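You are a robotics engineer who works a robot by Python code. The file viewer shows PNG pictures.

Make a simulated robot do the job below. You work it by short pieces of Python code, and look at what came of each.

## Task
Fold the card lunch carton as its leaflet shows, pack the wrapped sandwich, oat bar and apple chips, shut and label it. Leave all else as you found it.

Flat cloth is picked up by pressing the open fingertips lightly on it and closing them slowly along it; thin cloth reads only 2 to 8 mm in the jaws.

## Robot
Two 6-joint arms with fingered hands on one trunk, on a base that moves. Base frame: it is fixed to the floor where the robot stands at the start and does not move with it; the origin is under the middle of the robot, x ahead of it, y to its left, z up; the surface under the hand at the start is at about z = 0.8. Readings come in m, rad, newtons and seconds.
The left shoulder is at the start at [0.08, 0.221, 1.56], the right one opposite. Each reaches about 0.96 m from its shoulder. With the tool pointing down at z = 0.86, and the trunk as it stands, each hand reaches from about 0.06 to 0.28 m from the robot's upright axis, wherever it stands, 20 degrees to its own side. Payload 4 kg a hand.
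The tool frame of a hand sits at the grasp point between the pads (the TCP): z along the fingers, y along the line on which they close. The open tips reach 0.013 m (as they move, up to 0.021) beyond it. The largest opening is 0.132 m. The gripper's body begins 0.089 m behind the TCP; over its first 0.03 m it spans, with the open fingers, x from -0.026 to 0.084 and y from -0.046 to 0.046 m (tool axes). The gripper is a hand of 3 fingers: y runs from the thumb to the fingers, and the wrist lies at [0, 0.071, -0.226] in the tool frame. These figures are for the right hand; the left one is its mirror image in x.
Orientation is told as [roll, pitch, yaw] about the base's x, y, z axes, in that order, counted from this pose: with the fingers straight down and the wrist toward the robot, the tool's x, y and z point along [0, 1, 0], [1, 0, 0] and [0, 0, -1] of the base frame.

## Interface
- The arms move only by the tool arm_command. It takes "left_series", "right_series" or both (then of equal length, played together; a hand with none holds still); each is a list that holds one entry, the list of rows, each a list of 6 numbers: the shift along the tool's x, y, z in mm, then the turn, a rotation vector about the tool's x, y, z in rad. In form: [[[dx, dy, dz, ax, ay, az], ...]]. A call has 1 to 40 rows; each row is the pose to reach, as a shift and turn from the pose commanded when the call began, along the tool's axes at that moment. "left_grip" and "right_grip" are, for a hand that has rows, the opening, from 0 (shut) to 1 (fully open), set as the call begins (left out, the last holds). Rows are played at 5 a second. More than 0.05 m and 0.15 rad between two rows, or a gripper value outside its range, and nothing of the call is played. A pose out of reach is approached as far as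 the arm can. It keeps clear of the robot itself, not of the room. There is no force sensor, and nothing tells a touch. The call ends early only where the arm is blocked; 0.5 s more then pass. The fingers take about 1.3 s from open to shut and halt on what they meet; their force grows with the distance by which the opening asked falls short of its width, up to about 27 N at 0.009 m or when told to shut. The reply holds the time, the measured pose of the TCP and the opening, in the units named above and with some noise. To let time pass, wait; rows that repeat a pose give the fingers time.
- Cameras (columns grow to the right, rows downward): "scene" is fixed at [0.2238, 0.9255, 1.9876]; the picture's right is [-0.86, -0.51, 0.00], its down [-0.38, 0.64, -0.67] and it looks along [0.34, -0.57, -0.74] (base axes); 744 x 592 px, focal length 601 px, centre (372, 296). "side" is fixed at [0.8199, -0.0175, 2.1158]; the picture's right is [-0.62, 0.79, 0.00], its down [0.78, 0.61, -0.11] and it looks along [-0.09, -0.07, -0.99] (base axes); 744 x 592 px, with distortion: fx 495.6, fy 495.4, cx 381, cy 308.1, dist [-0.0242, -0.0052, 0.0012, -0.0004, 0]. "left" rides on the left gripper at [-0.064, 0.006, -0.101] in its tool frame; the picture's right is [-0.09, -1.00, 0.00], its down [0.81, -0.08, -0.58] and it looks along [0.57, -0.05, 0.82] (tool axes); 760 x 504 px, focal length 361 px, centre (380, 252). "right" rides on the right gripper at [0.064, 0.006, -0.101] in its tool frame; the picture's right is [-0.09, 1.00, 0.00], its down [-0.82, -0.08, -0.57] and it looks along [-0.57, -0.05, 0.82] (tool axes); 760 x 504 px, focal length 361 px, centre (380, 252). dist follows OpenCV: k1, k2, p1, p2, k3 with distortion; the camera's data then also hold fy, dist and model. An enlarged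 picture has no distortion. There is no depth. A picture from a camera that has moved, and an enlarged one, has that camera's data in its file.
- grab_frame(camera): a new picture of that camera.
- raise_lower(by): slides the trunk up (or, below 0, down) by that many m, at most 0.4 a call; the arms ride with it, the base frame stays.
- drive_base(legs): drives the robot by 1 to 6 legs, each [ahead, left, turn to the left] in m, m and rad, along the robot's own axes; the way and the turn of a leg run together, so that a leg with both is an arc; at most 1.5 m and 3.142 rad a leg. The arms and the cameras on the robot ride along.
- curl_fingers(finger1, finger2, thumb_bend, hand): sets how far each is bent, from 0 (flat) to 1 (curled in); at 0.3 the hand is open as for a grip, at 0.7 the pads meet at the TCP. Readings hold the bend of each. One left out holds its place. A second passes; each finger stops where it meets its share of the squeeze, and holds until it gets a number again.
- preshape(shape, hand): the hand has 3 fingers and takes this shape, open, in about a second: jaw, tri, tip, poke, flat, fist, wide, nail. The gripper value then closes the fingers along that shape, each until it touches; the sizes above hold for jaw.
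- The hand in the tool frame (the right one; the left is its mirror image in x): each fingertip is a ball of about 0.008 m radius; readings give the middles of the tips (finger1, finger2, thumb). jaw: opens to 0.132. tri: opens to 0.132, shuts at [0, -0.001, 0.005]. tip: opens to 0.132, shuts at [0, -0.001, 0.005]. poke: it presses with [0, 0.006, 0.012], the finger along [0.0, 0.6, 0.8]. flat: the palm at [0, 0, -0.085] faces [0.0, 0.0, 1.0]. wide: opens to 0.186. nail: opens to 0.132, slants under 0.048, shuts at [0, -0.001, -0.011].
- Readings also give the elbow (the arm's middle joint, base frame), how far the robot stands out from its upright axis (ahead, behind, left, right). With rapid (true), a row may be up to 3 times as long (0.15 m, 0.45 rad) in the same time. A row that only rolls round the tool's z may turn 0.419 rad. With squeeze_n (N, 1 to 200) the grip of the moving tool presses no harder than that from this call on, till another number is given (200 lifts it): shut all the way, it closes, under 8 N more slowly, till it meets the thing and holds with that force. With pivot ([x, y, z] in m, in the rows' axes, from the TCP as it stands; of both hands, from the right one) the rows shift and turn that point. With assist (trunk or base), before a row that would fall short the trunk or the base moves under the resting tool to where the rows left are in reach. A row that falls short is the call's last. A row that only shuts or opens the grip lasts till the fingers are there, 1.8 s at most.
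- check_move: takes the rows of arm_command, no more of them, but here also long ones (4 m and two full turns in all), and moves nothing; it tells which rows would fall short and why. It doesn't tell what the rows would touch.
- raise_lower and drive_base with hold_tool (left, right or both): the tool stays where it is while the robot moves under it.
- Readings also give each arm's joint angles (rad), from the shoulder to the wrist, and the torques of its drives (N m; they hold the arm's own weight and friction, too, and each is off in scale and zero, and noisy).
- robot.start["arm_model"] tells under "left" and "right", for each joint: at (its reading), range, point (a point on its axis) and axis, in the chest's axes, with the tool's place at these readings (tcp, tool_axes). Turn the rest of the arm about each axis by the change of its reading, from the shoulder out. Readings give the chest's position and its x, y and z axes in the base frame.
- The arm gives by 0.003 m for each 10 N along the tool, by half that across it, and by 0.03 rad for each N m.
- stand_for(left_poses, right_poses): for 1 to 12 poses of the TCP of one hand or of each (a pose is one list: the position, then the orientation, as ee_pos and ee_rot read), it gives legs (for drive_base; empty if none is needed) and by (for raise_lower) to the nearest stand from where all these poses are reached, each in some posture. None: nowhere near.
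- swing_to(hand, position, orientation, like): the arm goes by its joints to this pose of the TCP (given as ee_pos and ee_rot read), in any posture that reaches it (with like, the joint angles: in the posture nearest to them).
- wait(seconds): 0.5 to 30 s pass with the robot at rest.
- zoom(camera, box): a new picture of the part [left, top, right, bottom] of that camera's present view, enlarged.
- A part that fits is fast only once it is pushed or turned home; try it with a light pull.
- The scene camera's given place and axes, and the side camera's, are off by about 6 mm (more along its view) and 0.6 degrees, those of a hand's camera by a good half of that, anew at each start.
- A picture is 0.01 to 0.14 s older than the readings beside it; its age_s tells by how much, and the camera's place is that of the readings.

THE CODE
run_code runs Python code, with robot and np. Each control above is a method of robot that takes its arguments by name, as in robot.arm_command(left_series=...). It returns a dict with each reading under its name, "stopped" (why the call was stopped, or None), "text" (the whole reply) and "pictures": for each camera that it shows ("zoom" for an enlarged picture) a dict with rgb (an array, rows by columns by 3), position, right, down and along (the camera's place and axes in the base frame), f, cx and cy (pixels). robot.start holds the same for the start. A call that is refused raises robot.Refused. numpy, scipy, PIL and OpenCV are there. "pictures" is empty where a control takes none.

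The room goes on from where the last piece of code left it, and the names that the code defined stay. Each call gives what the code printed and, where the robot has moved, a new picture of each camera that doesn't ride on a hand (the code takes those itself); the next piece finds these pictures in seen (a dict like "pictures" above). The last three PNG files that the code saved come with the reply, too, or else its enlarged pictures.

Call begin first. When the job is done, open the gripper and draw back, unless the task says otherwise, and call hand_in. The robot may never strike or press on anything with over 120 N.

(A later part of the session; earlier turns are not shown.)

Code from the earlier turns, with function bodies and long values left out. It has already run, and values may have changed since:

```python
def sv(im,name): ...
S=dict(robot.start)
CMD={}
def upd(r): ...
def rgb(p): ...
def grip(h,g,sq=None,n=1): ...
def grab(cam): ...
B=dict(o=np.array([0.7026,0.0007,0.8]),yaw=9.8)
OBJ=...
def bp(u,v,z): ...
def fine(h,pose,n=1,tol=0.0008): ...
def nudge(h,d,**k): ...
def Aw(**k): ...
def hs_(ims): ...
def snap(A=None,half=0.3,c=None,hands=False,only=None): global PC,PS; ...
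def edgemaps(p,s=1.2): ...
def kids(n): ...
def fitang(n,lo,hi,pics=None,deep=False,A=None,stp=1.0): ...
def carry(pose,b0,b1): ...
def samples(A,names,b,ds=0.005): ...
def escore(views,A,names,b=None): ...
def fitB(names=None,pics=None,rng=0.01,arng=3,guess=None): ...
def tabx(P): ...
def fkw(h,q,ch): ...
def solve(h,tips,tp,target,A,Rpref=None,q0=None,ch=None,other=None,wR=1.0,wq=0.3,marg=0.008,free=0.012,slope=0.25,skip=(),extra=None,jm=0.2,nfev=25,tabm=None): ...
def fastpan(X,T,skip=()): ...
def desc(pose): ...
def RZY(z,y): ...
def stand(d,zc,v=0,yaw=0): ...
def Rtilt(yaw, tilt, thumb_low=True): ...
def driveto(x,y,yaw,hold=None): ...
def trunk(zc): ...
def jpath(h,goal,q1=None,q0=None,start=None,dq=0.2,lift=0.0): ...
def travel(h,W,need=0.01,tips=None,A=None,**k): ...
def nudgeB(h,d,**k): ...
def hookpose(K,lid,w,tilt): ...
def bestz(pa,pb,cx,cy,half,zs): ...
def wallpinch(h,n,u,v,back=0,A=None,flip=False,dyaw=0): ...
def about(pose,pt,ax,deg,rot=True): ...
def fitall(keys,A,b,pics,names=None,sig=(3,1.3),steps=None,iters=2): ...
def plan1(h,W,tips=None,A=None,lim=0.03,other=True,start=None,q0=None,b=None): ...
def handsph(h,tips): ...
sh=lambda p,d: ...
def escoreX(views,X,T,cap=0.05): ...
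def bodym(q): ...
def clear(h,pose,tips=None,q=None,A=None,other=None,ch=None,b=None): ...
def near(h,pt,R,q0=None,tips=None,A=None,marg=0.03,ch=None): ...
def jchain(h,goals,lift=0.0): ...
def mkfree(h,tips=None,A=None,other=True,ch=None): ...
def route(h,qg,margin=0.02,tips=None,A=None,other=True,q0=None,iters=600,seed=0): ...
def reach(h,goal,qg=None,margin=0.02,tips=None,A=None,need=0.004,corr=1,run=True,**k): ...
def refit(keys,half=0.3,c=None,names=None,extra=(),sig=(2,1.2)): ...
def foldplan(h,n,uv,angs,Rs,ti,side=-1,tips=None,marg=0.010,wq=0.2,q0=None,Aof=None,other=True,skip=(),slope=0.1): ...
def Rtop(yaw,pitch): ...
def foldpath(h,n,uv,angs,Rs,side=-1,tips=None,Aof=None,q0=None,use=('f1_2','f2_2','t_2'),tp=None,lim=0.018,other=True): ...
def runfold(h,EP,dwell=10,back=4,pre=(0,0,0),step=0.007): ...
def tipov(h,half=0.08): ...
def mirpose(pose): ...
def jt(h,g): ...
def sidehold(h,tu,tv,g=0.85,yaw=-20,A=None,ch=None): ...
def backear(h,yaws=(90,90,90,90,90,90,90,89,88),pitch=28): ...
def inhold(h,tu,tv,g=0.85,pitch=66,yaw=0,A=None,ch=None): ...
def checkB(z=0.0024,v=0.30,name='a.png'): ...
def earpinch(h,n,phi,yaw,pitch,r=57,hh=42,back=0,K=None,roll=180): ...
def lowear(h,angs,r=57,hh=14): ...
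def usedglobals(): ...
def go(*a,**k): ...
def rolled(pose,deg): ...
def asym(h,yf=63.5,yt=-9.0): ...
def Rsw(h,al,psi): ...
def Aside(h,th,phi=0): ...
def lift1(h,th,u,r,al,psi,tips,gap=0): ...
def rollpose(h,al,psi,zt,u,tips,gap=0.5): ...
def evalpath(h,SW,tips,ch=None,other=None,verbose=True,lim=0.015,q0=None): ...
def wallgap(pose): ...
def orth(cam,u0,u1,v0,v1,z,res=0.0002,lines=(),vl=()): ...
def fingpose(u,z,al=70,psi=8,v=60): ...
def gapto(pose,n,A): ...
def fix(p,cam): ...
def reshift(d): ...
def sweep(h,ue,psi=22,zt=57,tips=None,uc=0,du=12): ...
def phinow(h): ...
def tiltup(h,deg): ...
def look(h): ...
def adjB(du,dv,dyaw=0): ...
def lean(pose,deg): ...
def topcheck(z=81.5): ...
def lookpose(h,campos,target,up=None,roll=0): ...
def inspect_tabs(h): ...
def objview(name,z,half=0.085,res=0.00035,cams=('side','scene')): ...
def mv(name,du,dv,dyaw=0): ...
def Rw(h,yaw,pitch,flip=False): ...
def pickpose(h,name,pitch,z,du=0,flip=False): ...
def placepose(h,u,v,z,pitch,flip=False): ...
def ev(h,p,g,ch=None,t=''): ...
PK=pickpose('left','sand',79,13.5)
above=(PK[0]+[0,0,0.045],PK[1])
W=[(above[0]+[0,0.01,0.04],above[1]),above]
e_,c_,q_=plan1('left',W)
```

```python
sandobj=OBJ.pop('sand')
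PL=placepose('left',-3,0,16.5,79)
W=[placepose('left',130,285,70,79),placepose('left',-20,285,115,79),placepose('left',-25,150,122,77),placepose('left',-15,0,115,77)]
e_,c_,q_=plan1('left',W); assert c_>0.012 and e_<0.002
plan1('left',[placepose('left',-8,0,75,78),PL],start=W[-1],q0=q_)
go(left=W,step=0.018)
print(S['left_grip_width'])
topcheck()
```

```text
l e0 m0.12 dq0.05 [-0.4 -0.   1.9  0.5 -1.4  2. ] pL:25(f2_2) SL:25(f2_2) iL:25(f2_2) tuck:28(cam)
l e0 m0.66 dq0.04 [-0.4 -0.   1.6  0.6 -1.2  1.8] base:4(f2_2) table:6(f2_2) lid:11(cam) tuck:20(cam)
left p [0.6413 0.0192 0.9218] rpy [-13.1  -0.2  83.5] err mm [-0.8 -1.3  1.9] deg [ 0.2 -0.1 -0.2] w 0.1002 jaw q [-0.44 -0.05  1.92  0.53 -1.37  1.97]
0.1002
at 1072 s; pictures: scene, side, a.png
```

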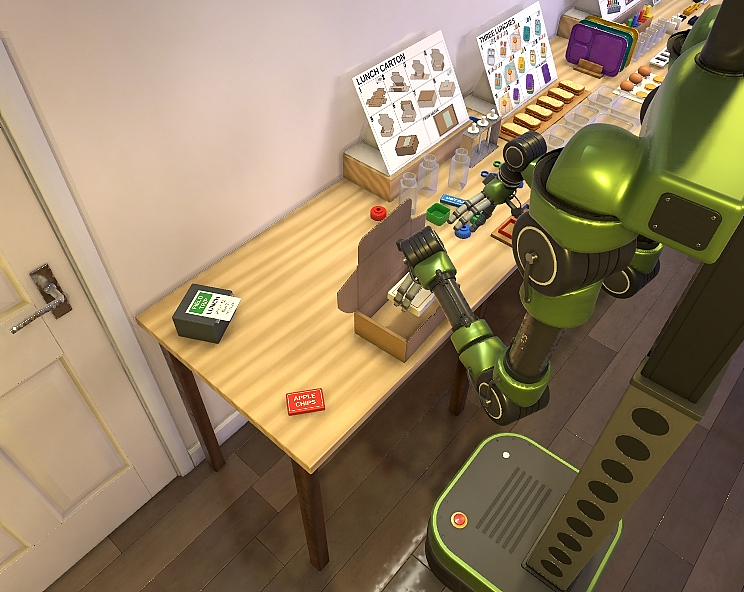

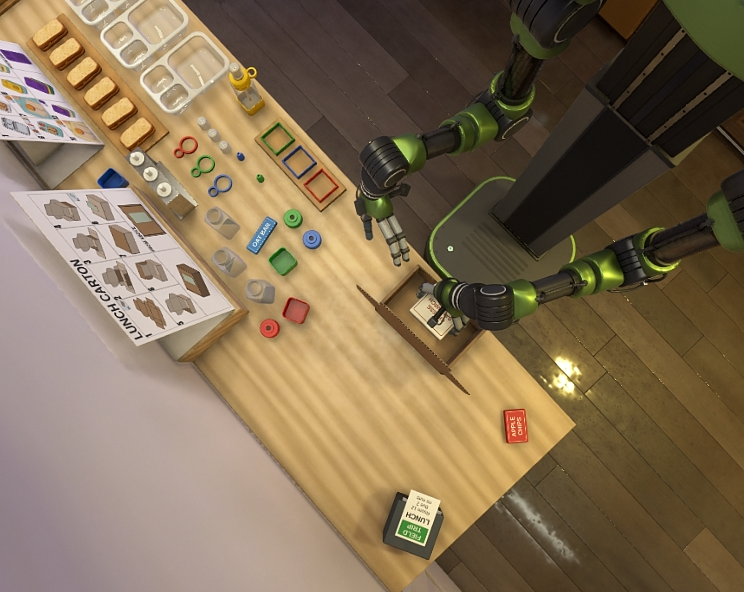

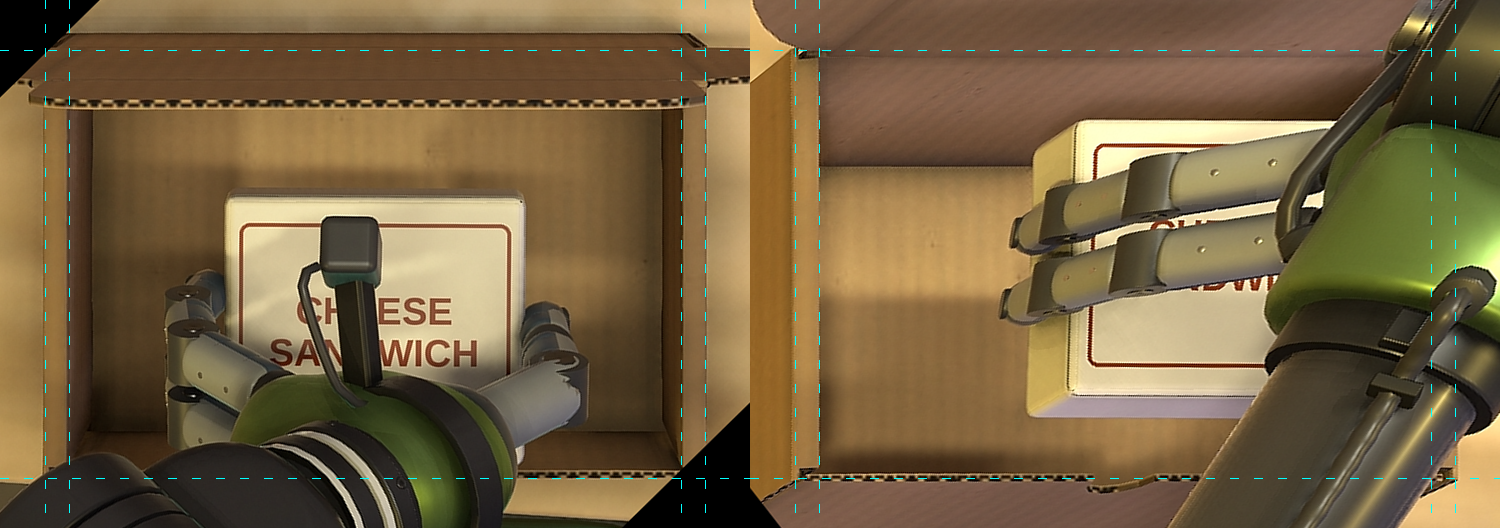

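```python
PL=placepose('left',-2,0,17,79)
go(left=[placepose('left',-6,0,85,78),placepose('left',-2,0,30,79)],step=0.012,quiet=True)
go(left=PL,step=0.004)
grip('left',0.93)
W=[placepose('left',-8,0,75,78),placepose('left',-20,0,125,76),placepose('left',-30,200,135,78)]
e_,c_,q_=plan1('left',W); 
go(left=W,step=0.02,quiet=True)
topcheck(25.4)
sv(objview('chips',14,half=0.1,res=0.0004),'b.png')
```

```text
left p [0.656  0.018  0.8213] rpy [-11.2  -0.1  83.5] err mm [ 0.8 -1.1 -0.6] deg [ 0.  -0.2 -0.3] w 0.0988 jaw q [-0.41 -0.01  1.6   0.6  -1.17  1.8 ]
left grip 0.93 [[-0.0121, 0.0695, 0.0042], [0.0116, 0.0694, 0.0056], [0.0004, -0.0701, 0.0036]] [0.33, 0.33, 0.34] 0.1208 None
l e0 m0.24 dq0.04 [ 0.2 -0.1  2.1  0.7 -1.8  1.6] lid:12(cam) base:15(f2_2) table:17(f2_2) tuck:20(cam)
at 1080 s; pictures: scene, side, a.png, b.png
```

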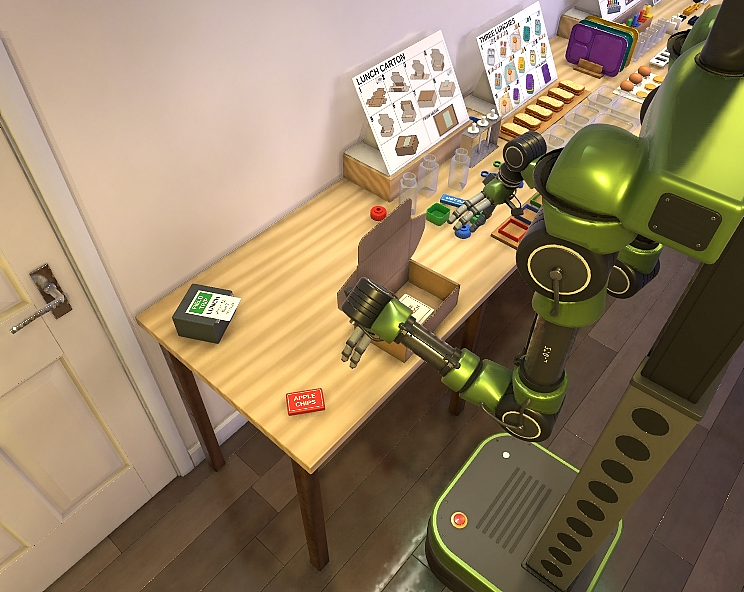

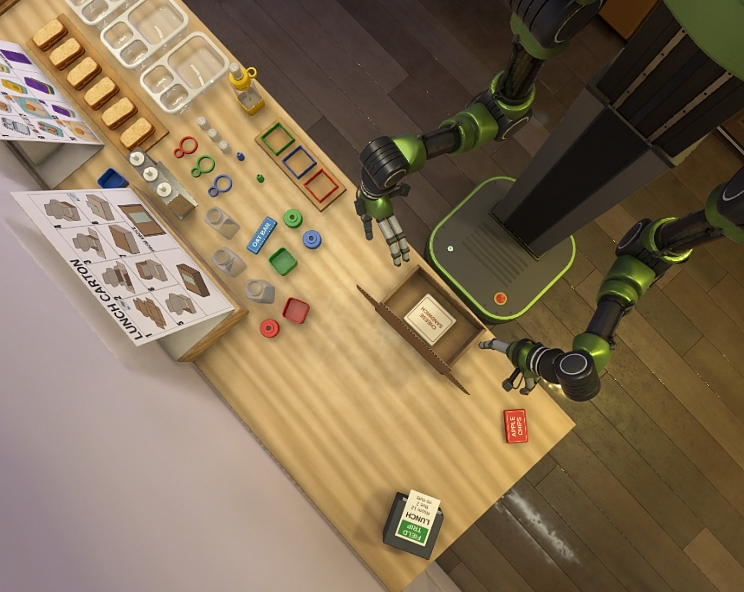

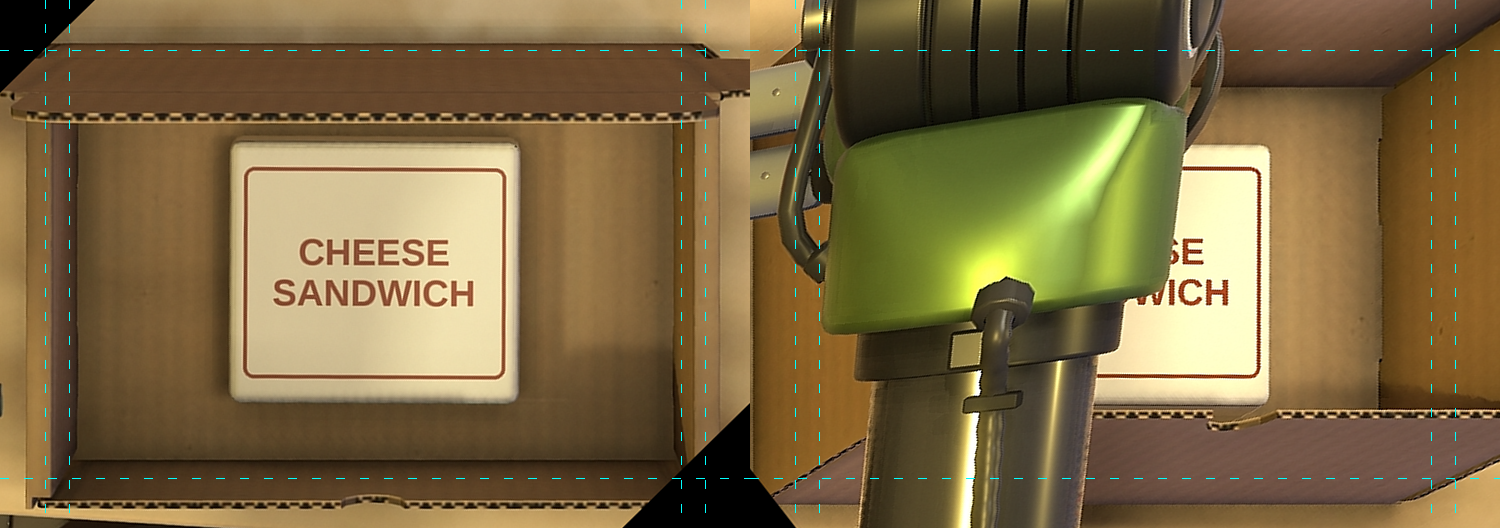

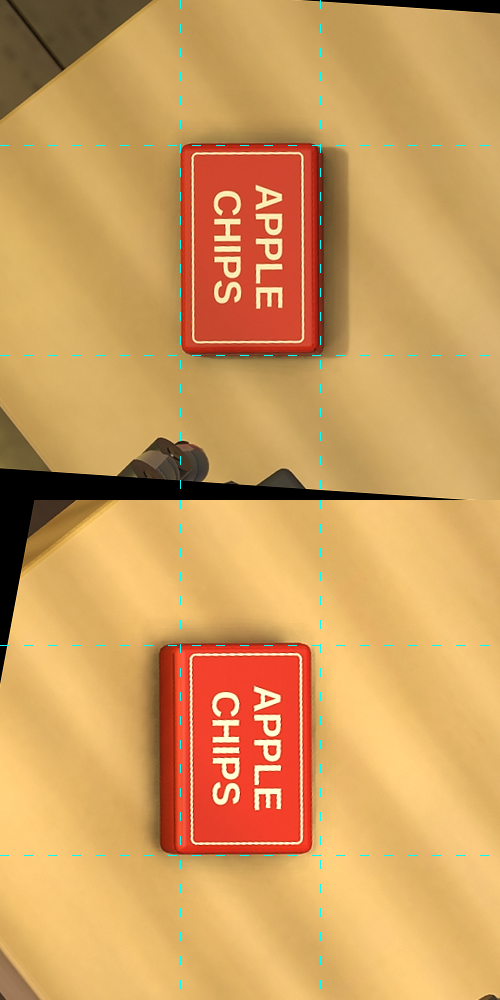

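```python
OBJ['sand']=tuple(bp(-3,0,0)[:2])+(B['yaw'],0.047,0.052,0.826)
go(left=placepose('left',-40,270,140,78),quiet=True)
grip('right',0.35)
PK=pickpose('right','oat',85,10,-17,True); q=ev('right',PK,0.35)
PL=placepose('right',-20,-38,35.5,85,True); ev('right',PL,0.33)
above=(PK[0]+[0,0,0.06],PK[1])
hi=(PK[0]+[-0.02,0,0.13],PK[1])
reach('right',hi,margin=0.03)
e_,c_,q_=plan1('right',[above]); assert c_>0.006
go(right=above,step=0.015,quiet=True); fine('right',above,2)
sv(objview('oat',14,half=0.11,res=0.00044),'a.png'); sv(tipov('right',0.11),'b.png'); sv(rgb(grab('right')),'c.png')
```

```text
right grip 0.35 [[0.012, 0.0298, 0.0052], [-0.0123, 0.0306, 0.0038], [-0.0001, -0.0323, 0.0043]] [0.57, 0.56, 0.57] 0.0443 None
 e0 m0.87 [ 0.4  0.5  0.9 -0.6 -1.  -1.9] table:1(f1_2) oat:6(t_2) greencup:6(f2_1) bot3:15(t_0) greencap:16(f1_1)
 e0 m0.09 [-0.6  0.2  1.5 -0.7 -1.9 -1.1] sand:0(f1_2) pR:10(t_0) iR:10(t_0) SR:16(t_0) eFR:17(t_0) base:24(f1_2)
r e0 m0.20 dq0.04 [ 0.4  0.4  1.4 -0.5 -1.3 -2.2] 
right p [ 0.7123 -0.4751  0.9438] rpy [-4.7 -0.3 96.2] err mm [-1.3 -0.2 -1.2] deg [ 0.3  0.3 -0.3] w 0.046 jaw q [ 0.39  0.38  1.45 -0.51 -1.35 -2.18]
r e0 m0.69 dq0.05 [ 0.4  0.4  1.2 -0.6 -1.2 -2. ] bot3:15(t_0)
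right p [ 0.7346 -0.4752  0.8767] rpy [-5.2 -0.3 96.1] err mm [ 1.  -0.3  1.7] deg [ 0.3 -0.1 -0.4] w 0.046 jaw q [ 0.37  0.43  1.18 -0.55 -1.16 -2.04]
at 1092 s; pictures: scene, side, a.png, b.png, c.png
```

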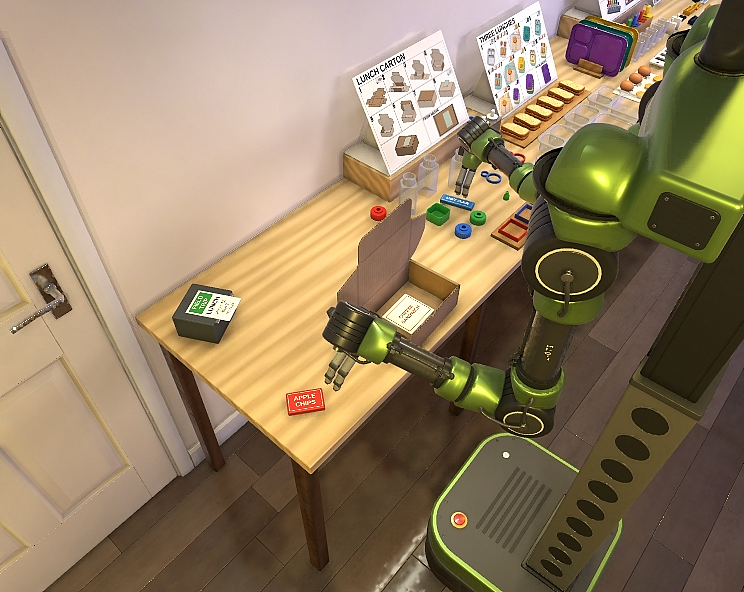

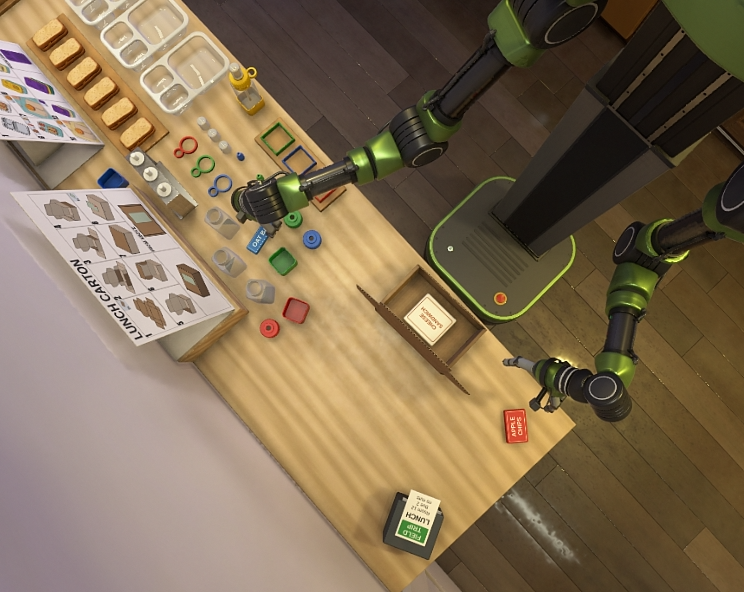

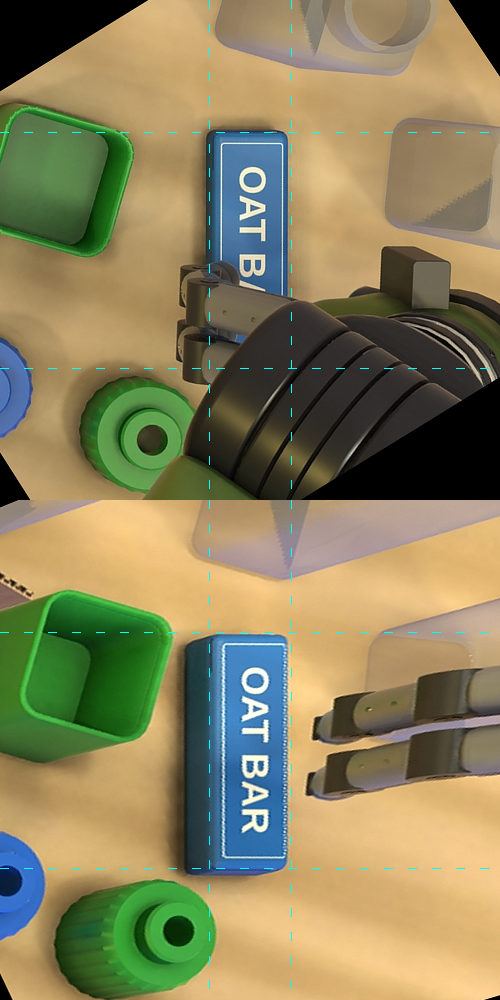

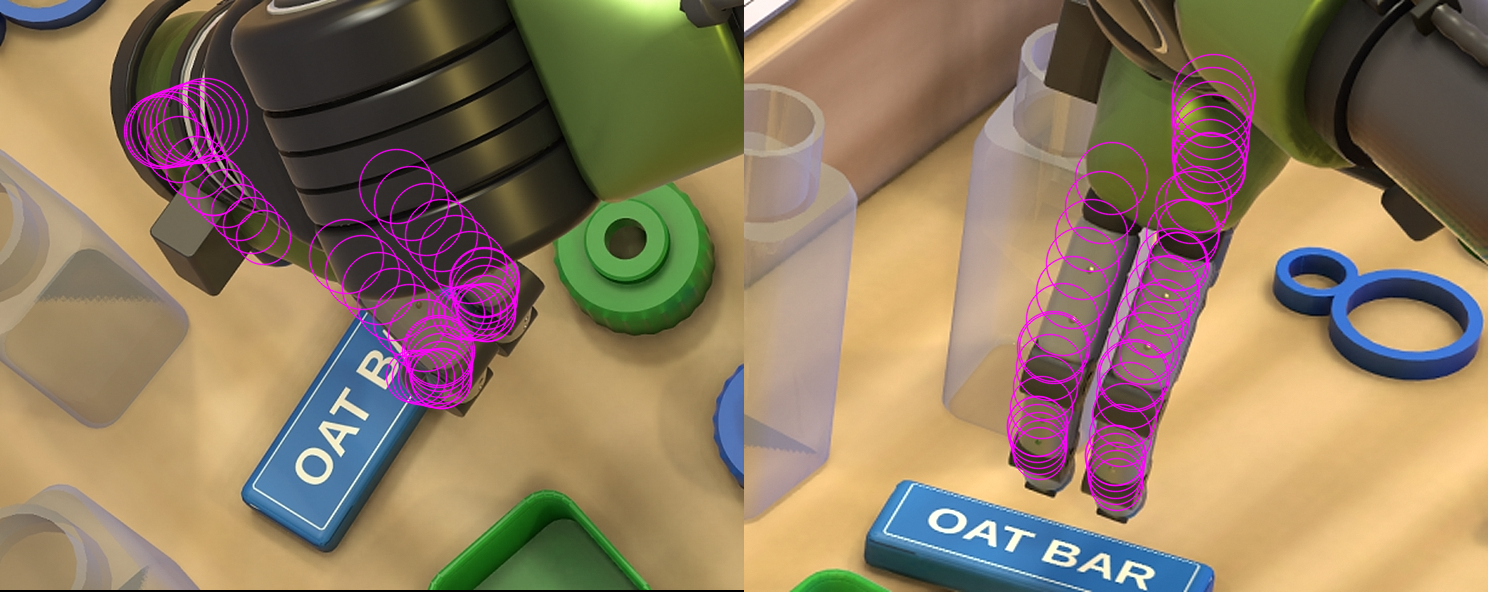

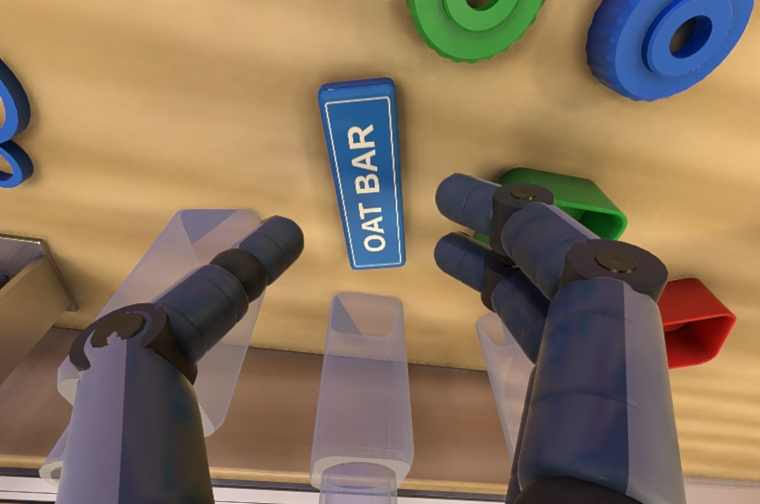

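```python
PK2=(PK[0]+[0.001,-0.0025,0],PK[1])
go(right=(PK2[0]+[0,0,0.025],PK2[1]),step=0.01,quiet=True); fine('right',(PK2[0]+[0,0,0.022],PK2[1]),1)
sv(rgb(grab('right')),'c.png')
go(right=PK2,step=0.005)
grip('right',0.1,7); upd(robot.wait(seconds=0.7)); print(S['right_grip_width'],S['right_fingertips'])
nudge('right',[0,0,60],step=0.01)
print(S['right_grip_width']); sv(rgb(grab('right')),'d.png')
snap(False,half=0.13,c=CMD['right'][0]-[0,0,0.04])
```

```text
right p [ 0.7349 -0.4778  0.8356] rpy [-4.9  0.2 96.8] err mm [ 0.3 -0.4 -1.4] deg [-0.2  0.1  0.3] w 0.046 jaw q [ 0.37  0.45  1.02 -0.6  -1.04 -1.97]
right p [ 0.736  -0.4782  0.8154] rpy [-4.9  0.2 96.8] err mm [ 1.4 -0.8  0.4] deg [-0.2  0.1  0.3] w 0.0459 jaw q [ 0.37  0.48  0.92 -0.62 -0.98 -1.92]
right grip 0.1 [[0.0126, 0.0247, 0.0042], [-0.0115, 0.0231, 0.0057], [0.0002, -0.0233, 0.0037]] [0.6, 0.61, 0.61] 0.0298 None
0.0294 [[0.0126, 0.0247, 0.0042], [-0.0115, 0.0231, 0.0057], [0.0002, -0.0233, 0.0037]]
right p [ 0.7336 -0.4762  0.8739] rpy [-4.9  0.2 96.8] err mm [-1.   1.2 -1.1] deg [-0.2  0.   0.3] w 0.0294 jaw q [ 0.37  0.42  1.18 -0.56 -1.15 -2.05]
0.0294
at 1099 s; pictures: scene, side, c.png, d.png, s.png
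```

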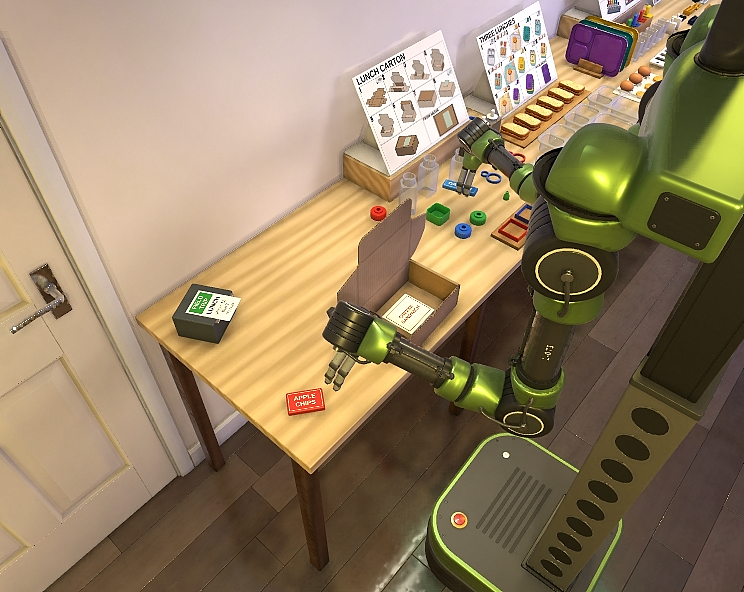

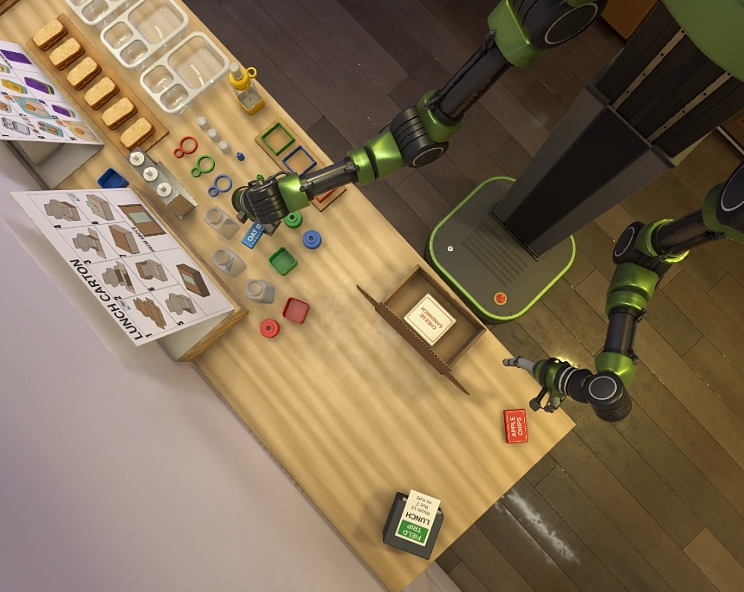

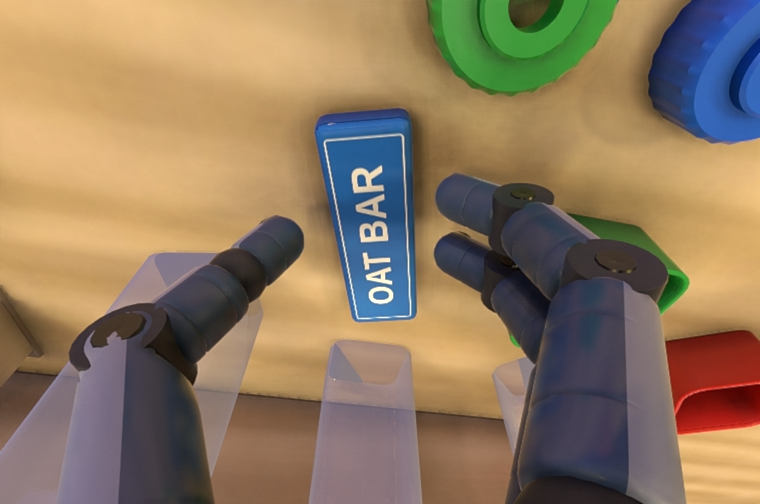

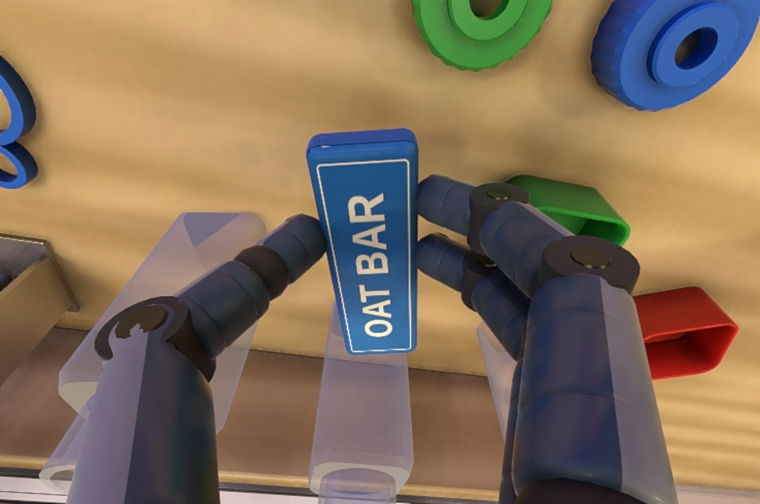

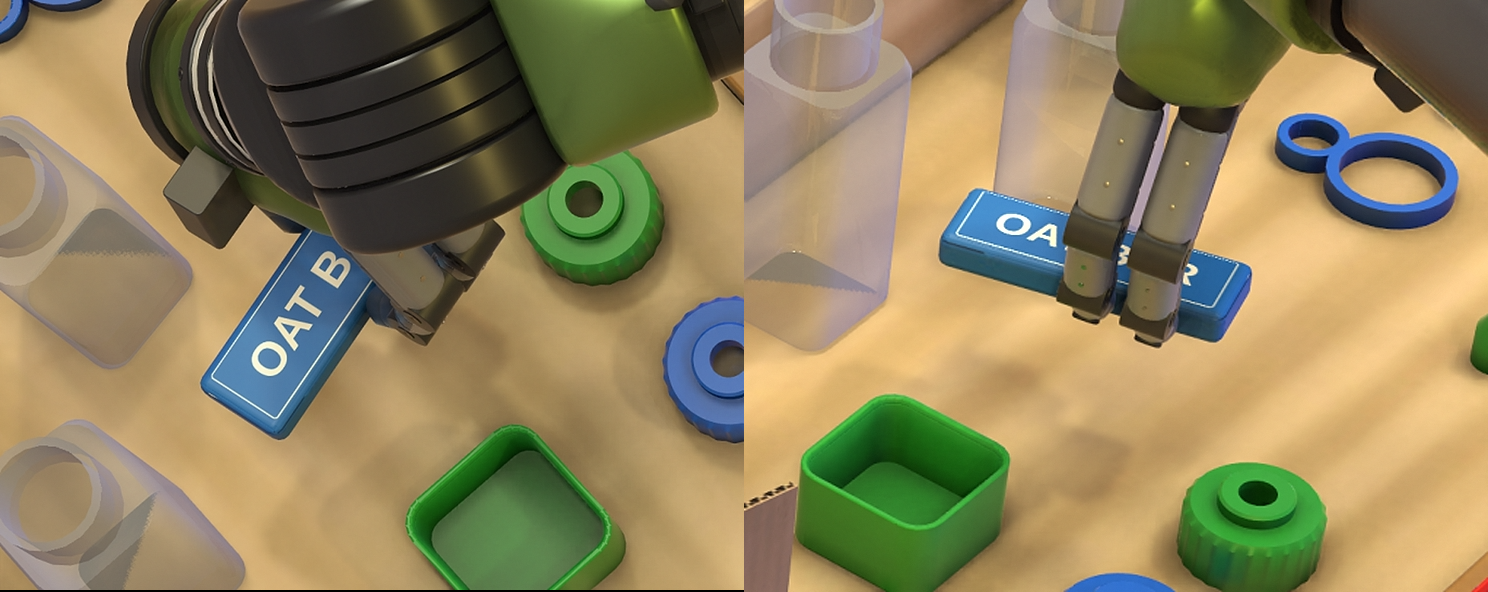

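```python
OBJ.pop('oat')
PL=placepose('right',-19,-37,36.5,85,True)
W=[(CMD['right'][0]+[-0.04,0.02,0.05],CMD['right'][1]),placepose('right',-20,-250,125,72,True),placepose('right',-24,-110,120,68,True),placepose('right',-22,-37,112,68,True),placepose('right',-20,-37,75,76,True),placepose('right',-19,-37,48,84,True)]
e_,c_,q_=plan1('right',W); assert c_>0.006 and e_<0.002
go(right=W,step=0.018); fine('right',W[-1],1)
go(right=PL,step=0.004)
grip('right',0.32)
W=[placepose('right',-20,-37,75,76,True),placepose('right',-24,-37,112,68,True),placepose('right',-60,-230,140,60,True)]
plan1('right',W); go(right=W,step=0.018,quiet=True)
topcheck(39)
```

```text
r e0 m0.06 dq0.06 [-0.6  0.1  1.5 -0.7 -1.9 -1.1] sand:14(f1_2) pR:20(t_0) iR:20(t_0) bot3:22(t_0) SR:25(t_0) eFR:27(t_1)
right p [ 0.6328 -0.0166  0.8512] rpy [-6.2  0.1 84.1] err mm [-1.9 -0.7 -1.8] deg [-0.1 -0.2  0.3] w 0.029 jaw q [-0.63  0.13  1.52 -0.67 -1.94 -1.08]
right p [ 0.6334 -0.0163  0.8531] rpy [-6.1  0.2 83.4] err mm [-1.3 -0.4  0.1] deg [-0.2 -0.1 -0.3] w 0.029 jaw q [-0.63  0.13  1.52 -0.67 -1.95 -1.08]
right p [ 0.6335 -0.0146  0.8427] rpy [-5.3  0.1 83.4] err mm [-1.2  1.3  1.2] deg [-0.1 -0.3 -0.4] w 0.0296 jaw q [-0.63  0.14  1.48 -0.65 -1.93 -1.07]
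right grip 0.32 [[0.0123, 0.0302, 0.0054], [-0.0121, 0.0294, 0.0052], [0.0011, -0.0305, 0.0035]] [0.57, 0.57, 0.57] 0.0428 None
r e0 m0.06 dq0.05 [-0.3 -0.4  2.2 -0.8 -1.5 -1.2] sand:11(f1_2) pR:16(t_1) iR:16(t_1) SR:22(t_0) eFR:23(t_1) F:30(f1_1)
at 1114 s; pictures: scene, side, a.png
```

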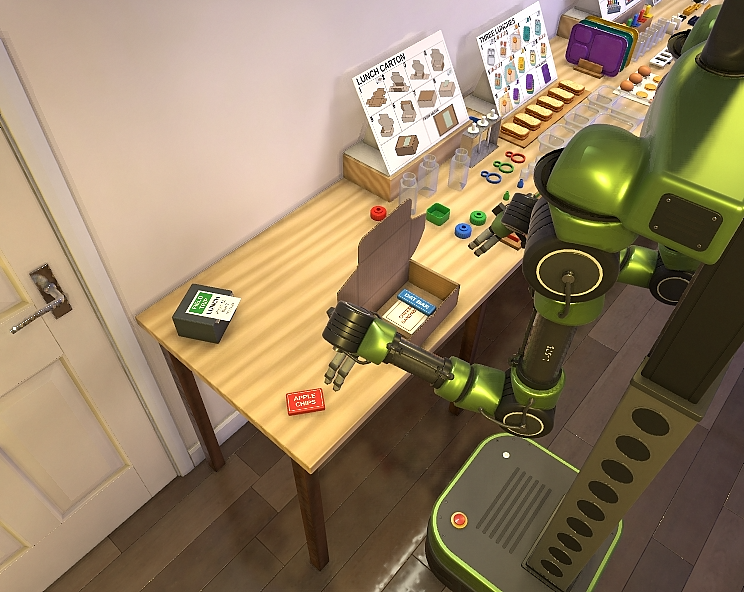

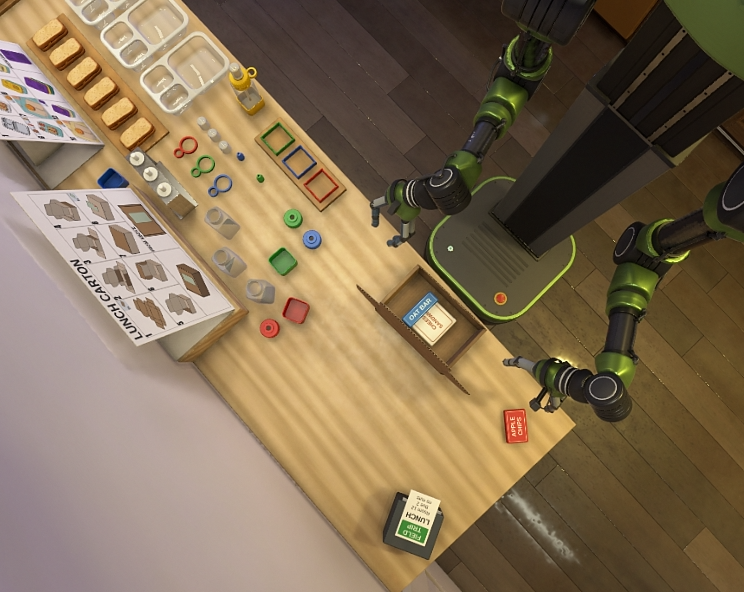

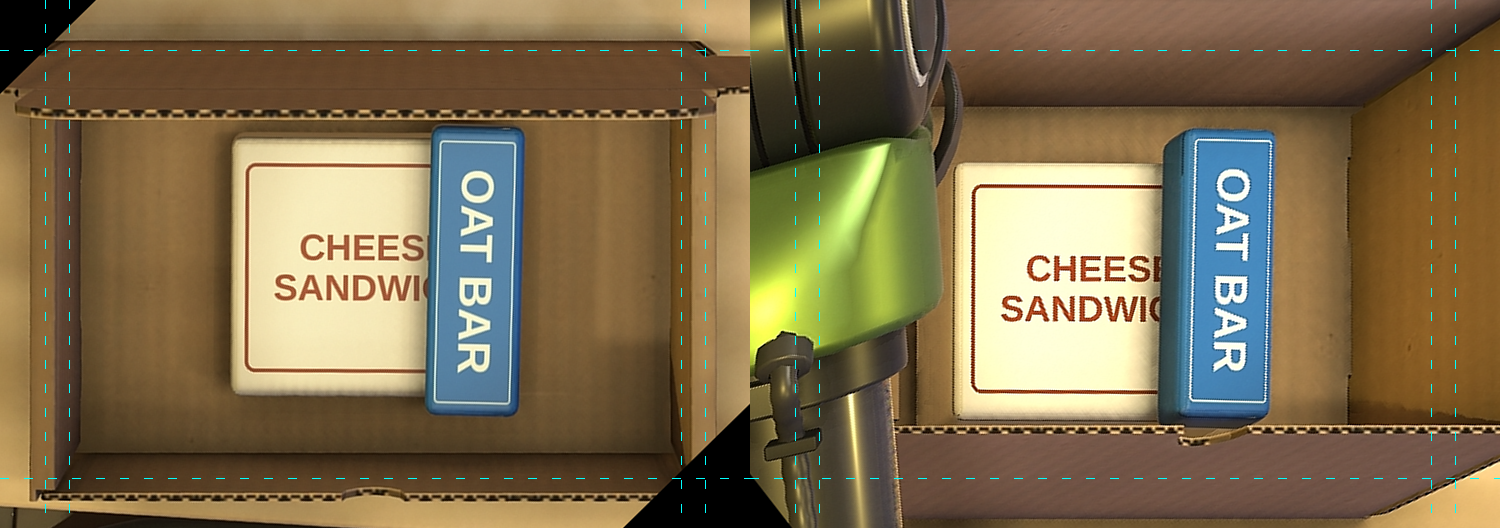

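```python
OBJ['oat']=tuple(bp(-3,-36,0)[:2])+(B['yaw'],0.052,0.0175,0.84)
grip('left',0.58)
PK=pickpose('left','chips',86,9.6); ev('left',PK,0.58)
PL=placepose('left',-12,33,36,83); ev('left',PL,0.5)
above=(PK[0]+[0,0,0.04],PK[1])
reach('left',above); fine('left',above,2)
sv(objview('chips',13,half=0.1,res=0.0004),'a.png'); sv(tipov('left',0.11),'b.png'); sv(rgb(grab('left')),'c.png')
```

```text
left grip 0.58 [[-0.0118, 0.0446, 0.0044], [0.0125, 0.0464, 0.0054], [-0.0005, -0.0467, 0.0039]] [0.47, 0.47, 0.47] 0.075 None
 e0 m0.77 [ 0.4  0.   1.5  0.6 -1.2  1.9] table:1(f2_2) chips:10(t_2)
 e0 m0.69 [-0.3 -0.   1.7  0.6 -1.3  1.8] oat:0(t_2) sand:2(t_2) lid:10(cam) pL:12(f2_1) iL:12(f2_1) eFL:17(f2_1) SL:18(f2_1) eKL:19(f1_1) base:24(f2_2)
l e0 m0.13 dq0.05 [ 0.4  0.   1.6  0.6 -1.3  1.9] 
left p [0.732  0.3606 0.854 ] rpy [ -4.1  -0.4 132.2] err mm [-1.9 -0.3 -0.6] deg [0.3 0.2 0.2] w 0.0755 jaw q [ 0.42  0.03  1.66  0.61 -1.33  1.95]
left p [0.7368 0.3611 0.8542] rpy [-3.900e+00  1.000e-01  1.317e+02] err mm [ 2.9  0.2 -0.4] deg [-0.1  0.  -0.3] w 0.0755 jaw q [ 0.43  0.04  1.65  0.62 -1.34  1.94]
at 1123 s; pictures: scene, side, a.png, b.png, c.png
```

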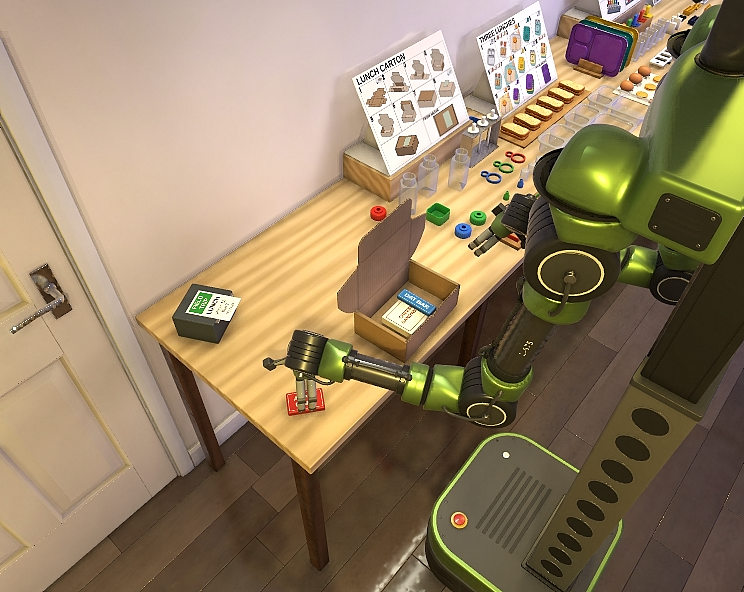

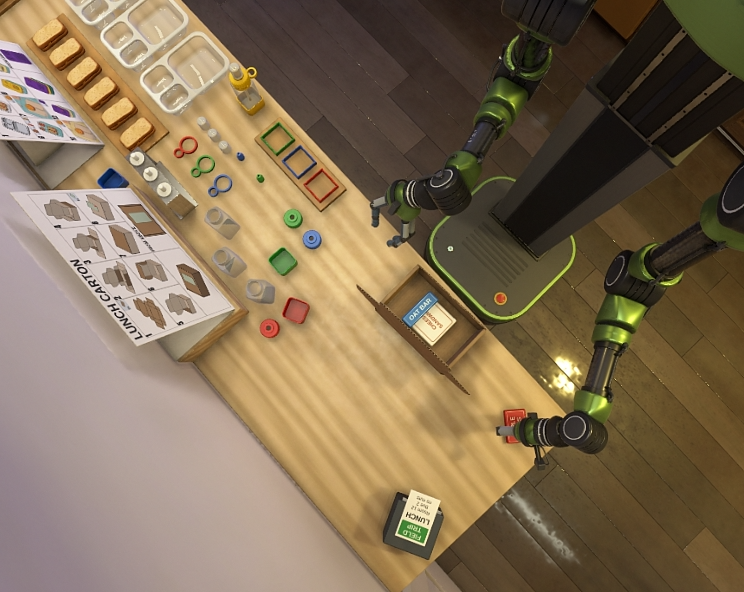

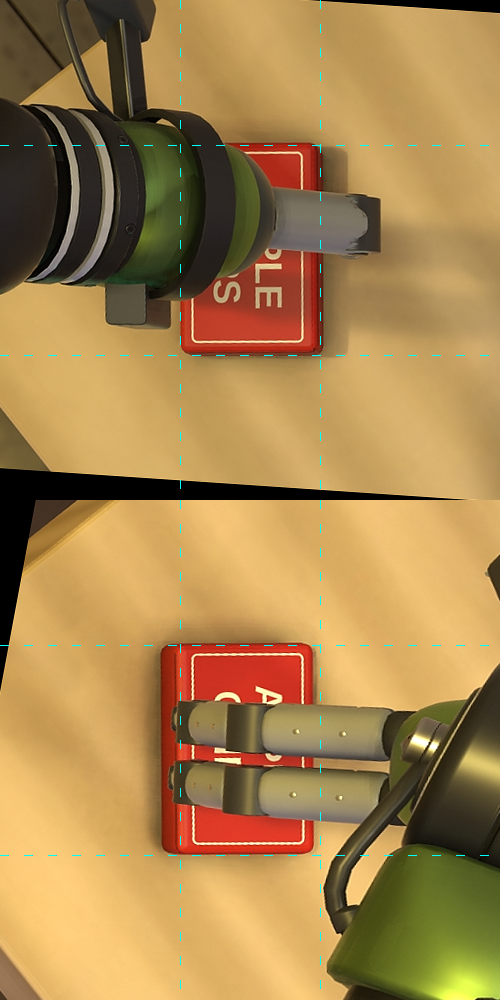

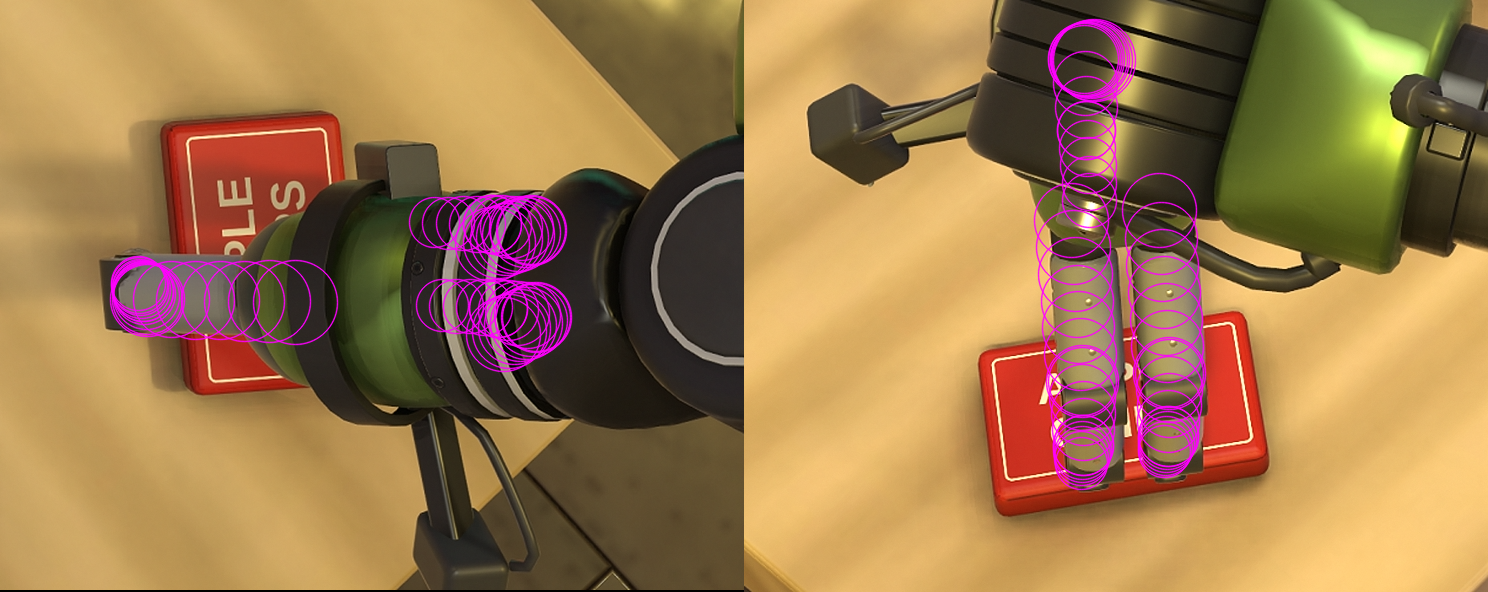

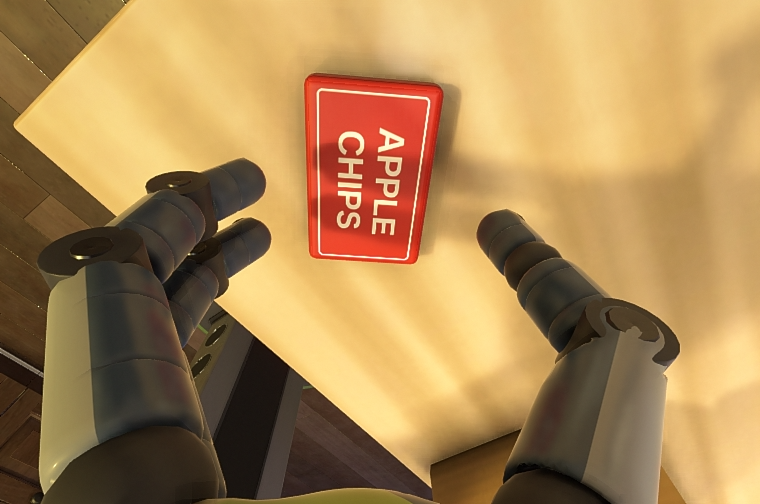

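```python
PK2=(PK[0]+[-0.002,0.001,0],PK[1])
go(left=(PK2[0]+[0,0,0.012],PK2[1]),step=0.01,quiet=True); go(left=PK2,step=0.004)
grip('left',0.25,7); upd(robot.wait(seconds=0.7)); print(S['left_grip_width'],S['left_fingertips'])
nudge('left',[0,0,40],step=0.01); print(S['left_grip_width']); sv(rgb(grab('left')),'c.png')
OBJ.pop('chips')
```

```text
left p [0.7328 0.3617 0.8151] rpy [-3.900e+00  1.000e-01  1.317e+02] err mm [ 0.9 -0.2  0.5] deg [-0.1  0.  -0.3] w 0.0756 jaw q [ 0.43  0.04  1.53  0.64 -1.25  1.87]
left grip 0.25 [[-0.0126, 0.0351, 0.0047], [0.0123, 0.0346, 0.0043], [0.0001, -0.0335, 0.0039]] [0.54, 0.54, 0.55] 0.0526 None
0.0528 [[-0.0126, 0.0351, 0.0047], [0.0123, 0.0346, 0.0043], [0.0001, -0.0335, 0.0039]]
left p [0.733  0.3609 0.8547] rpy [-4.000e+00  1.000e-01  1.317e+02] err mm [ 1.1 -1.   0.1] deg [-0.1 -0.1 -0.3] w 0.0528 jaw q [ 0.43  0.03  1.65  0.62 -1.34  1.94]
0.0528
at 1128 s; pictures: scene, side, c.png
```

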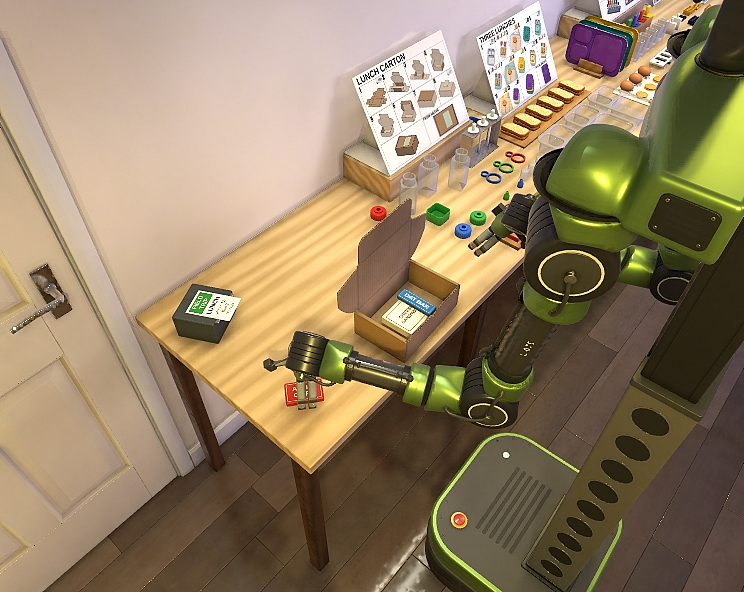

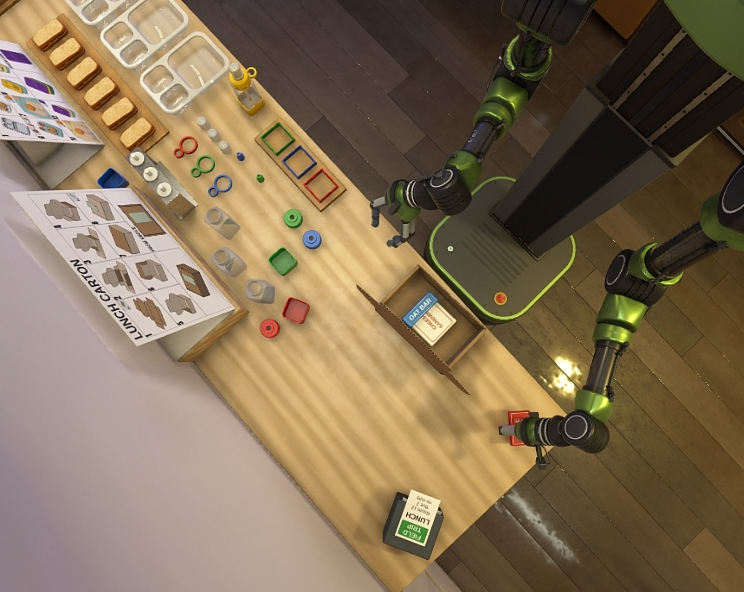

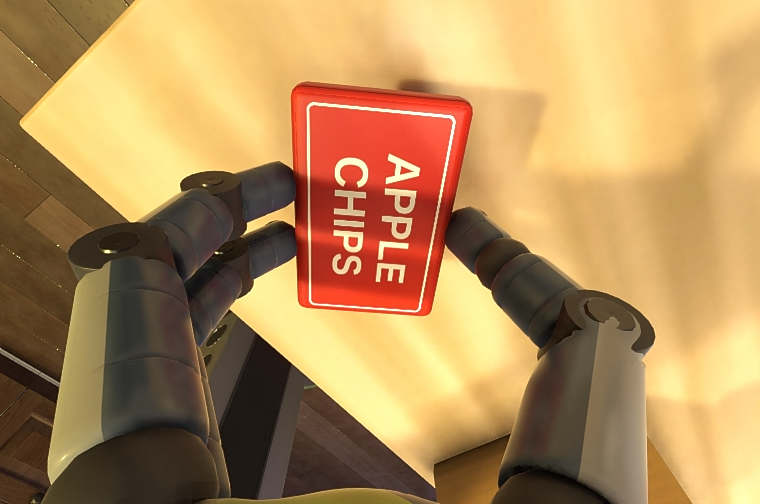

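```python
PL=placepose('left',-11,33,37,83)
W=[placepose('left',-20,260,120,76),placepose('left',-24,120,120,74),placepose('left',-20,33,112,75),placepose('left',-13,33,75,80),placepose('left',-11,33,48,83)]
e_,c_,q_=plan1('left',W); assert c_>0.006 and e_<0.002
go(left=W,step=0.018); fine('left',W[-1],1)
go(left=PL,step=0.004)
grip('left',0.475)
W=[placepose('left',-13,33,75,80),placepose('left',-22,33,118,74),placepose('left',-40,260,140,74)]
plan1('left',W); go(left=W,step=0.018,quiet=True)
OBJ['chips']=tuple(bp(-11,33,0)[:2])+(B['yaw'],0.042,0.028,0.839)
topcheck(39)
```

```text
l e0 m0.19 dq0.06 [-0.3 -0.   1.7  0.6 -1.3  1.8] lid:9(cam) oat:11(t_2) sand:14(t_2) pL:16(f2_1) iL:16(f2_1) tuck:21(cam) eFL:21(f2_1) SL:22(f2_1) eKL:25(f1_1)
left p [0.6506 0.0517 0.8554] rpy [-7.2  0.3 83.5] err mm [ 0.5 -1.1  2.4] deg [-0.3 -0.1 -0.2] w 0.0528 jaw q [-0.32 -0.03  1.72  0.63 -1.35  1.83]
left p [0.6505 0.0539 0.8524] rpy [-7.2  0.3 83.5] err mm [ 0.4  1.1 -0.6] deg [-0.3 -0.1 -0.2] w 0.0528 jaw q [-0.31 -0.03  1.71  0.63 -1.35  1.83]
left p [0.6504 0.053  0.8423] rpy [-7.   0.2 83.5] err mm [0.3 0.2 0.3] deg [-0.2 -0.  -0.2] w 0.0528 jaw q [-0.32 -0.03  1.68  0.64 -1.33  1.81]
left grip 0.475 [[-0.0121, 0.039, 0.0043], [0.0112, 0.039, 0.0046], [0.0003, -0.0388, 0.0039]] [0.51, 0.51, 0.52] 0.0607 None
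l e0 m0.16 dq0.05 [ 0.4 -0.2  2.1  0.8 -1.9  1.4] oat:6(t_2) lid:11(cam) sand:13(t_2) pL:15(f1_1) iL:15(f1_1) eFL:19(f2_1) SL:21(f1_1) tuck:21(cam) eKL:21(f1_1)
at 1142 s; pictures: scene, side, a.png
```

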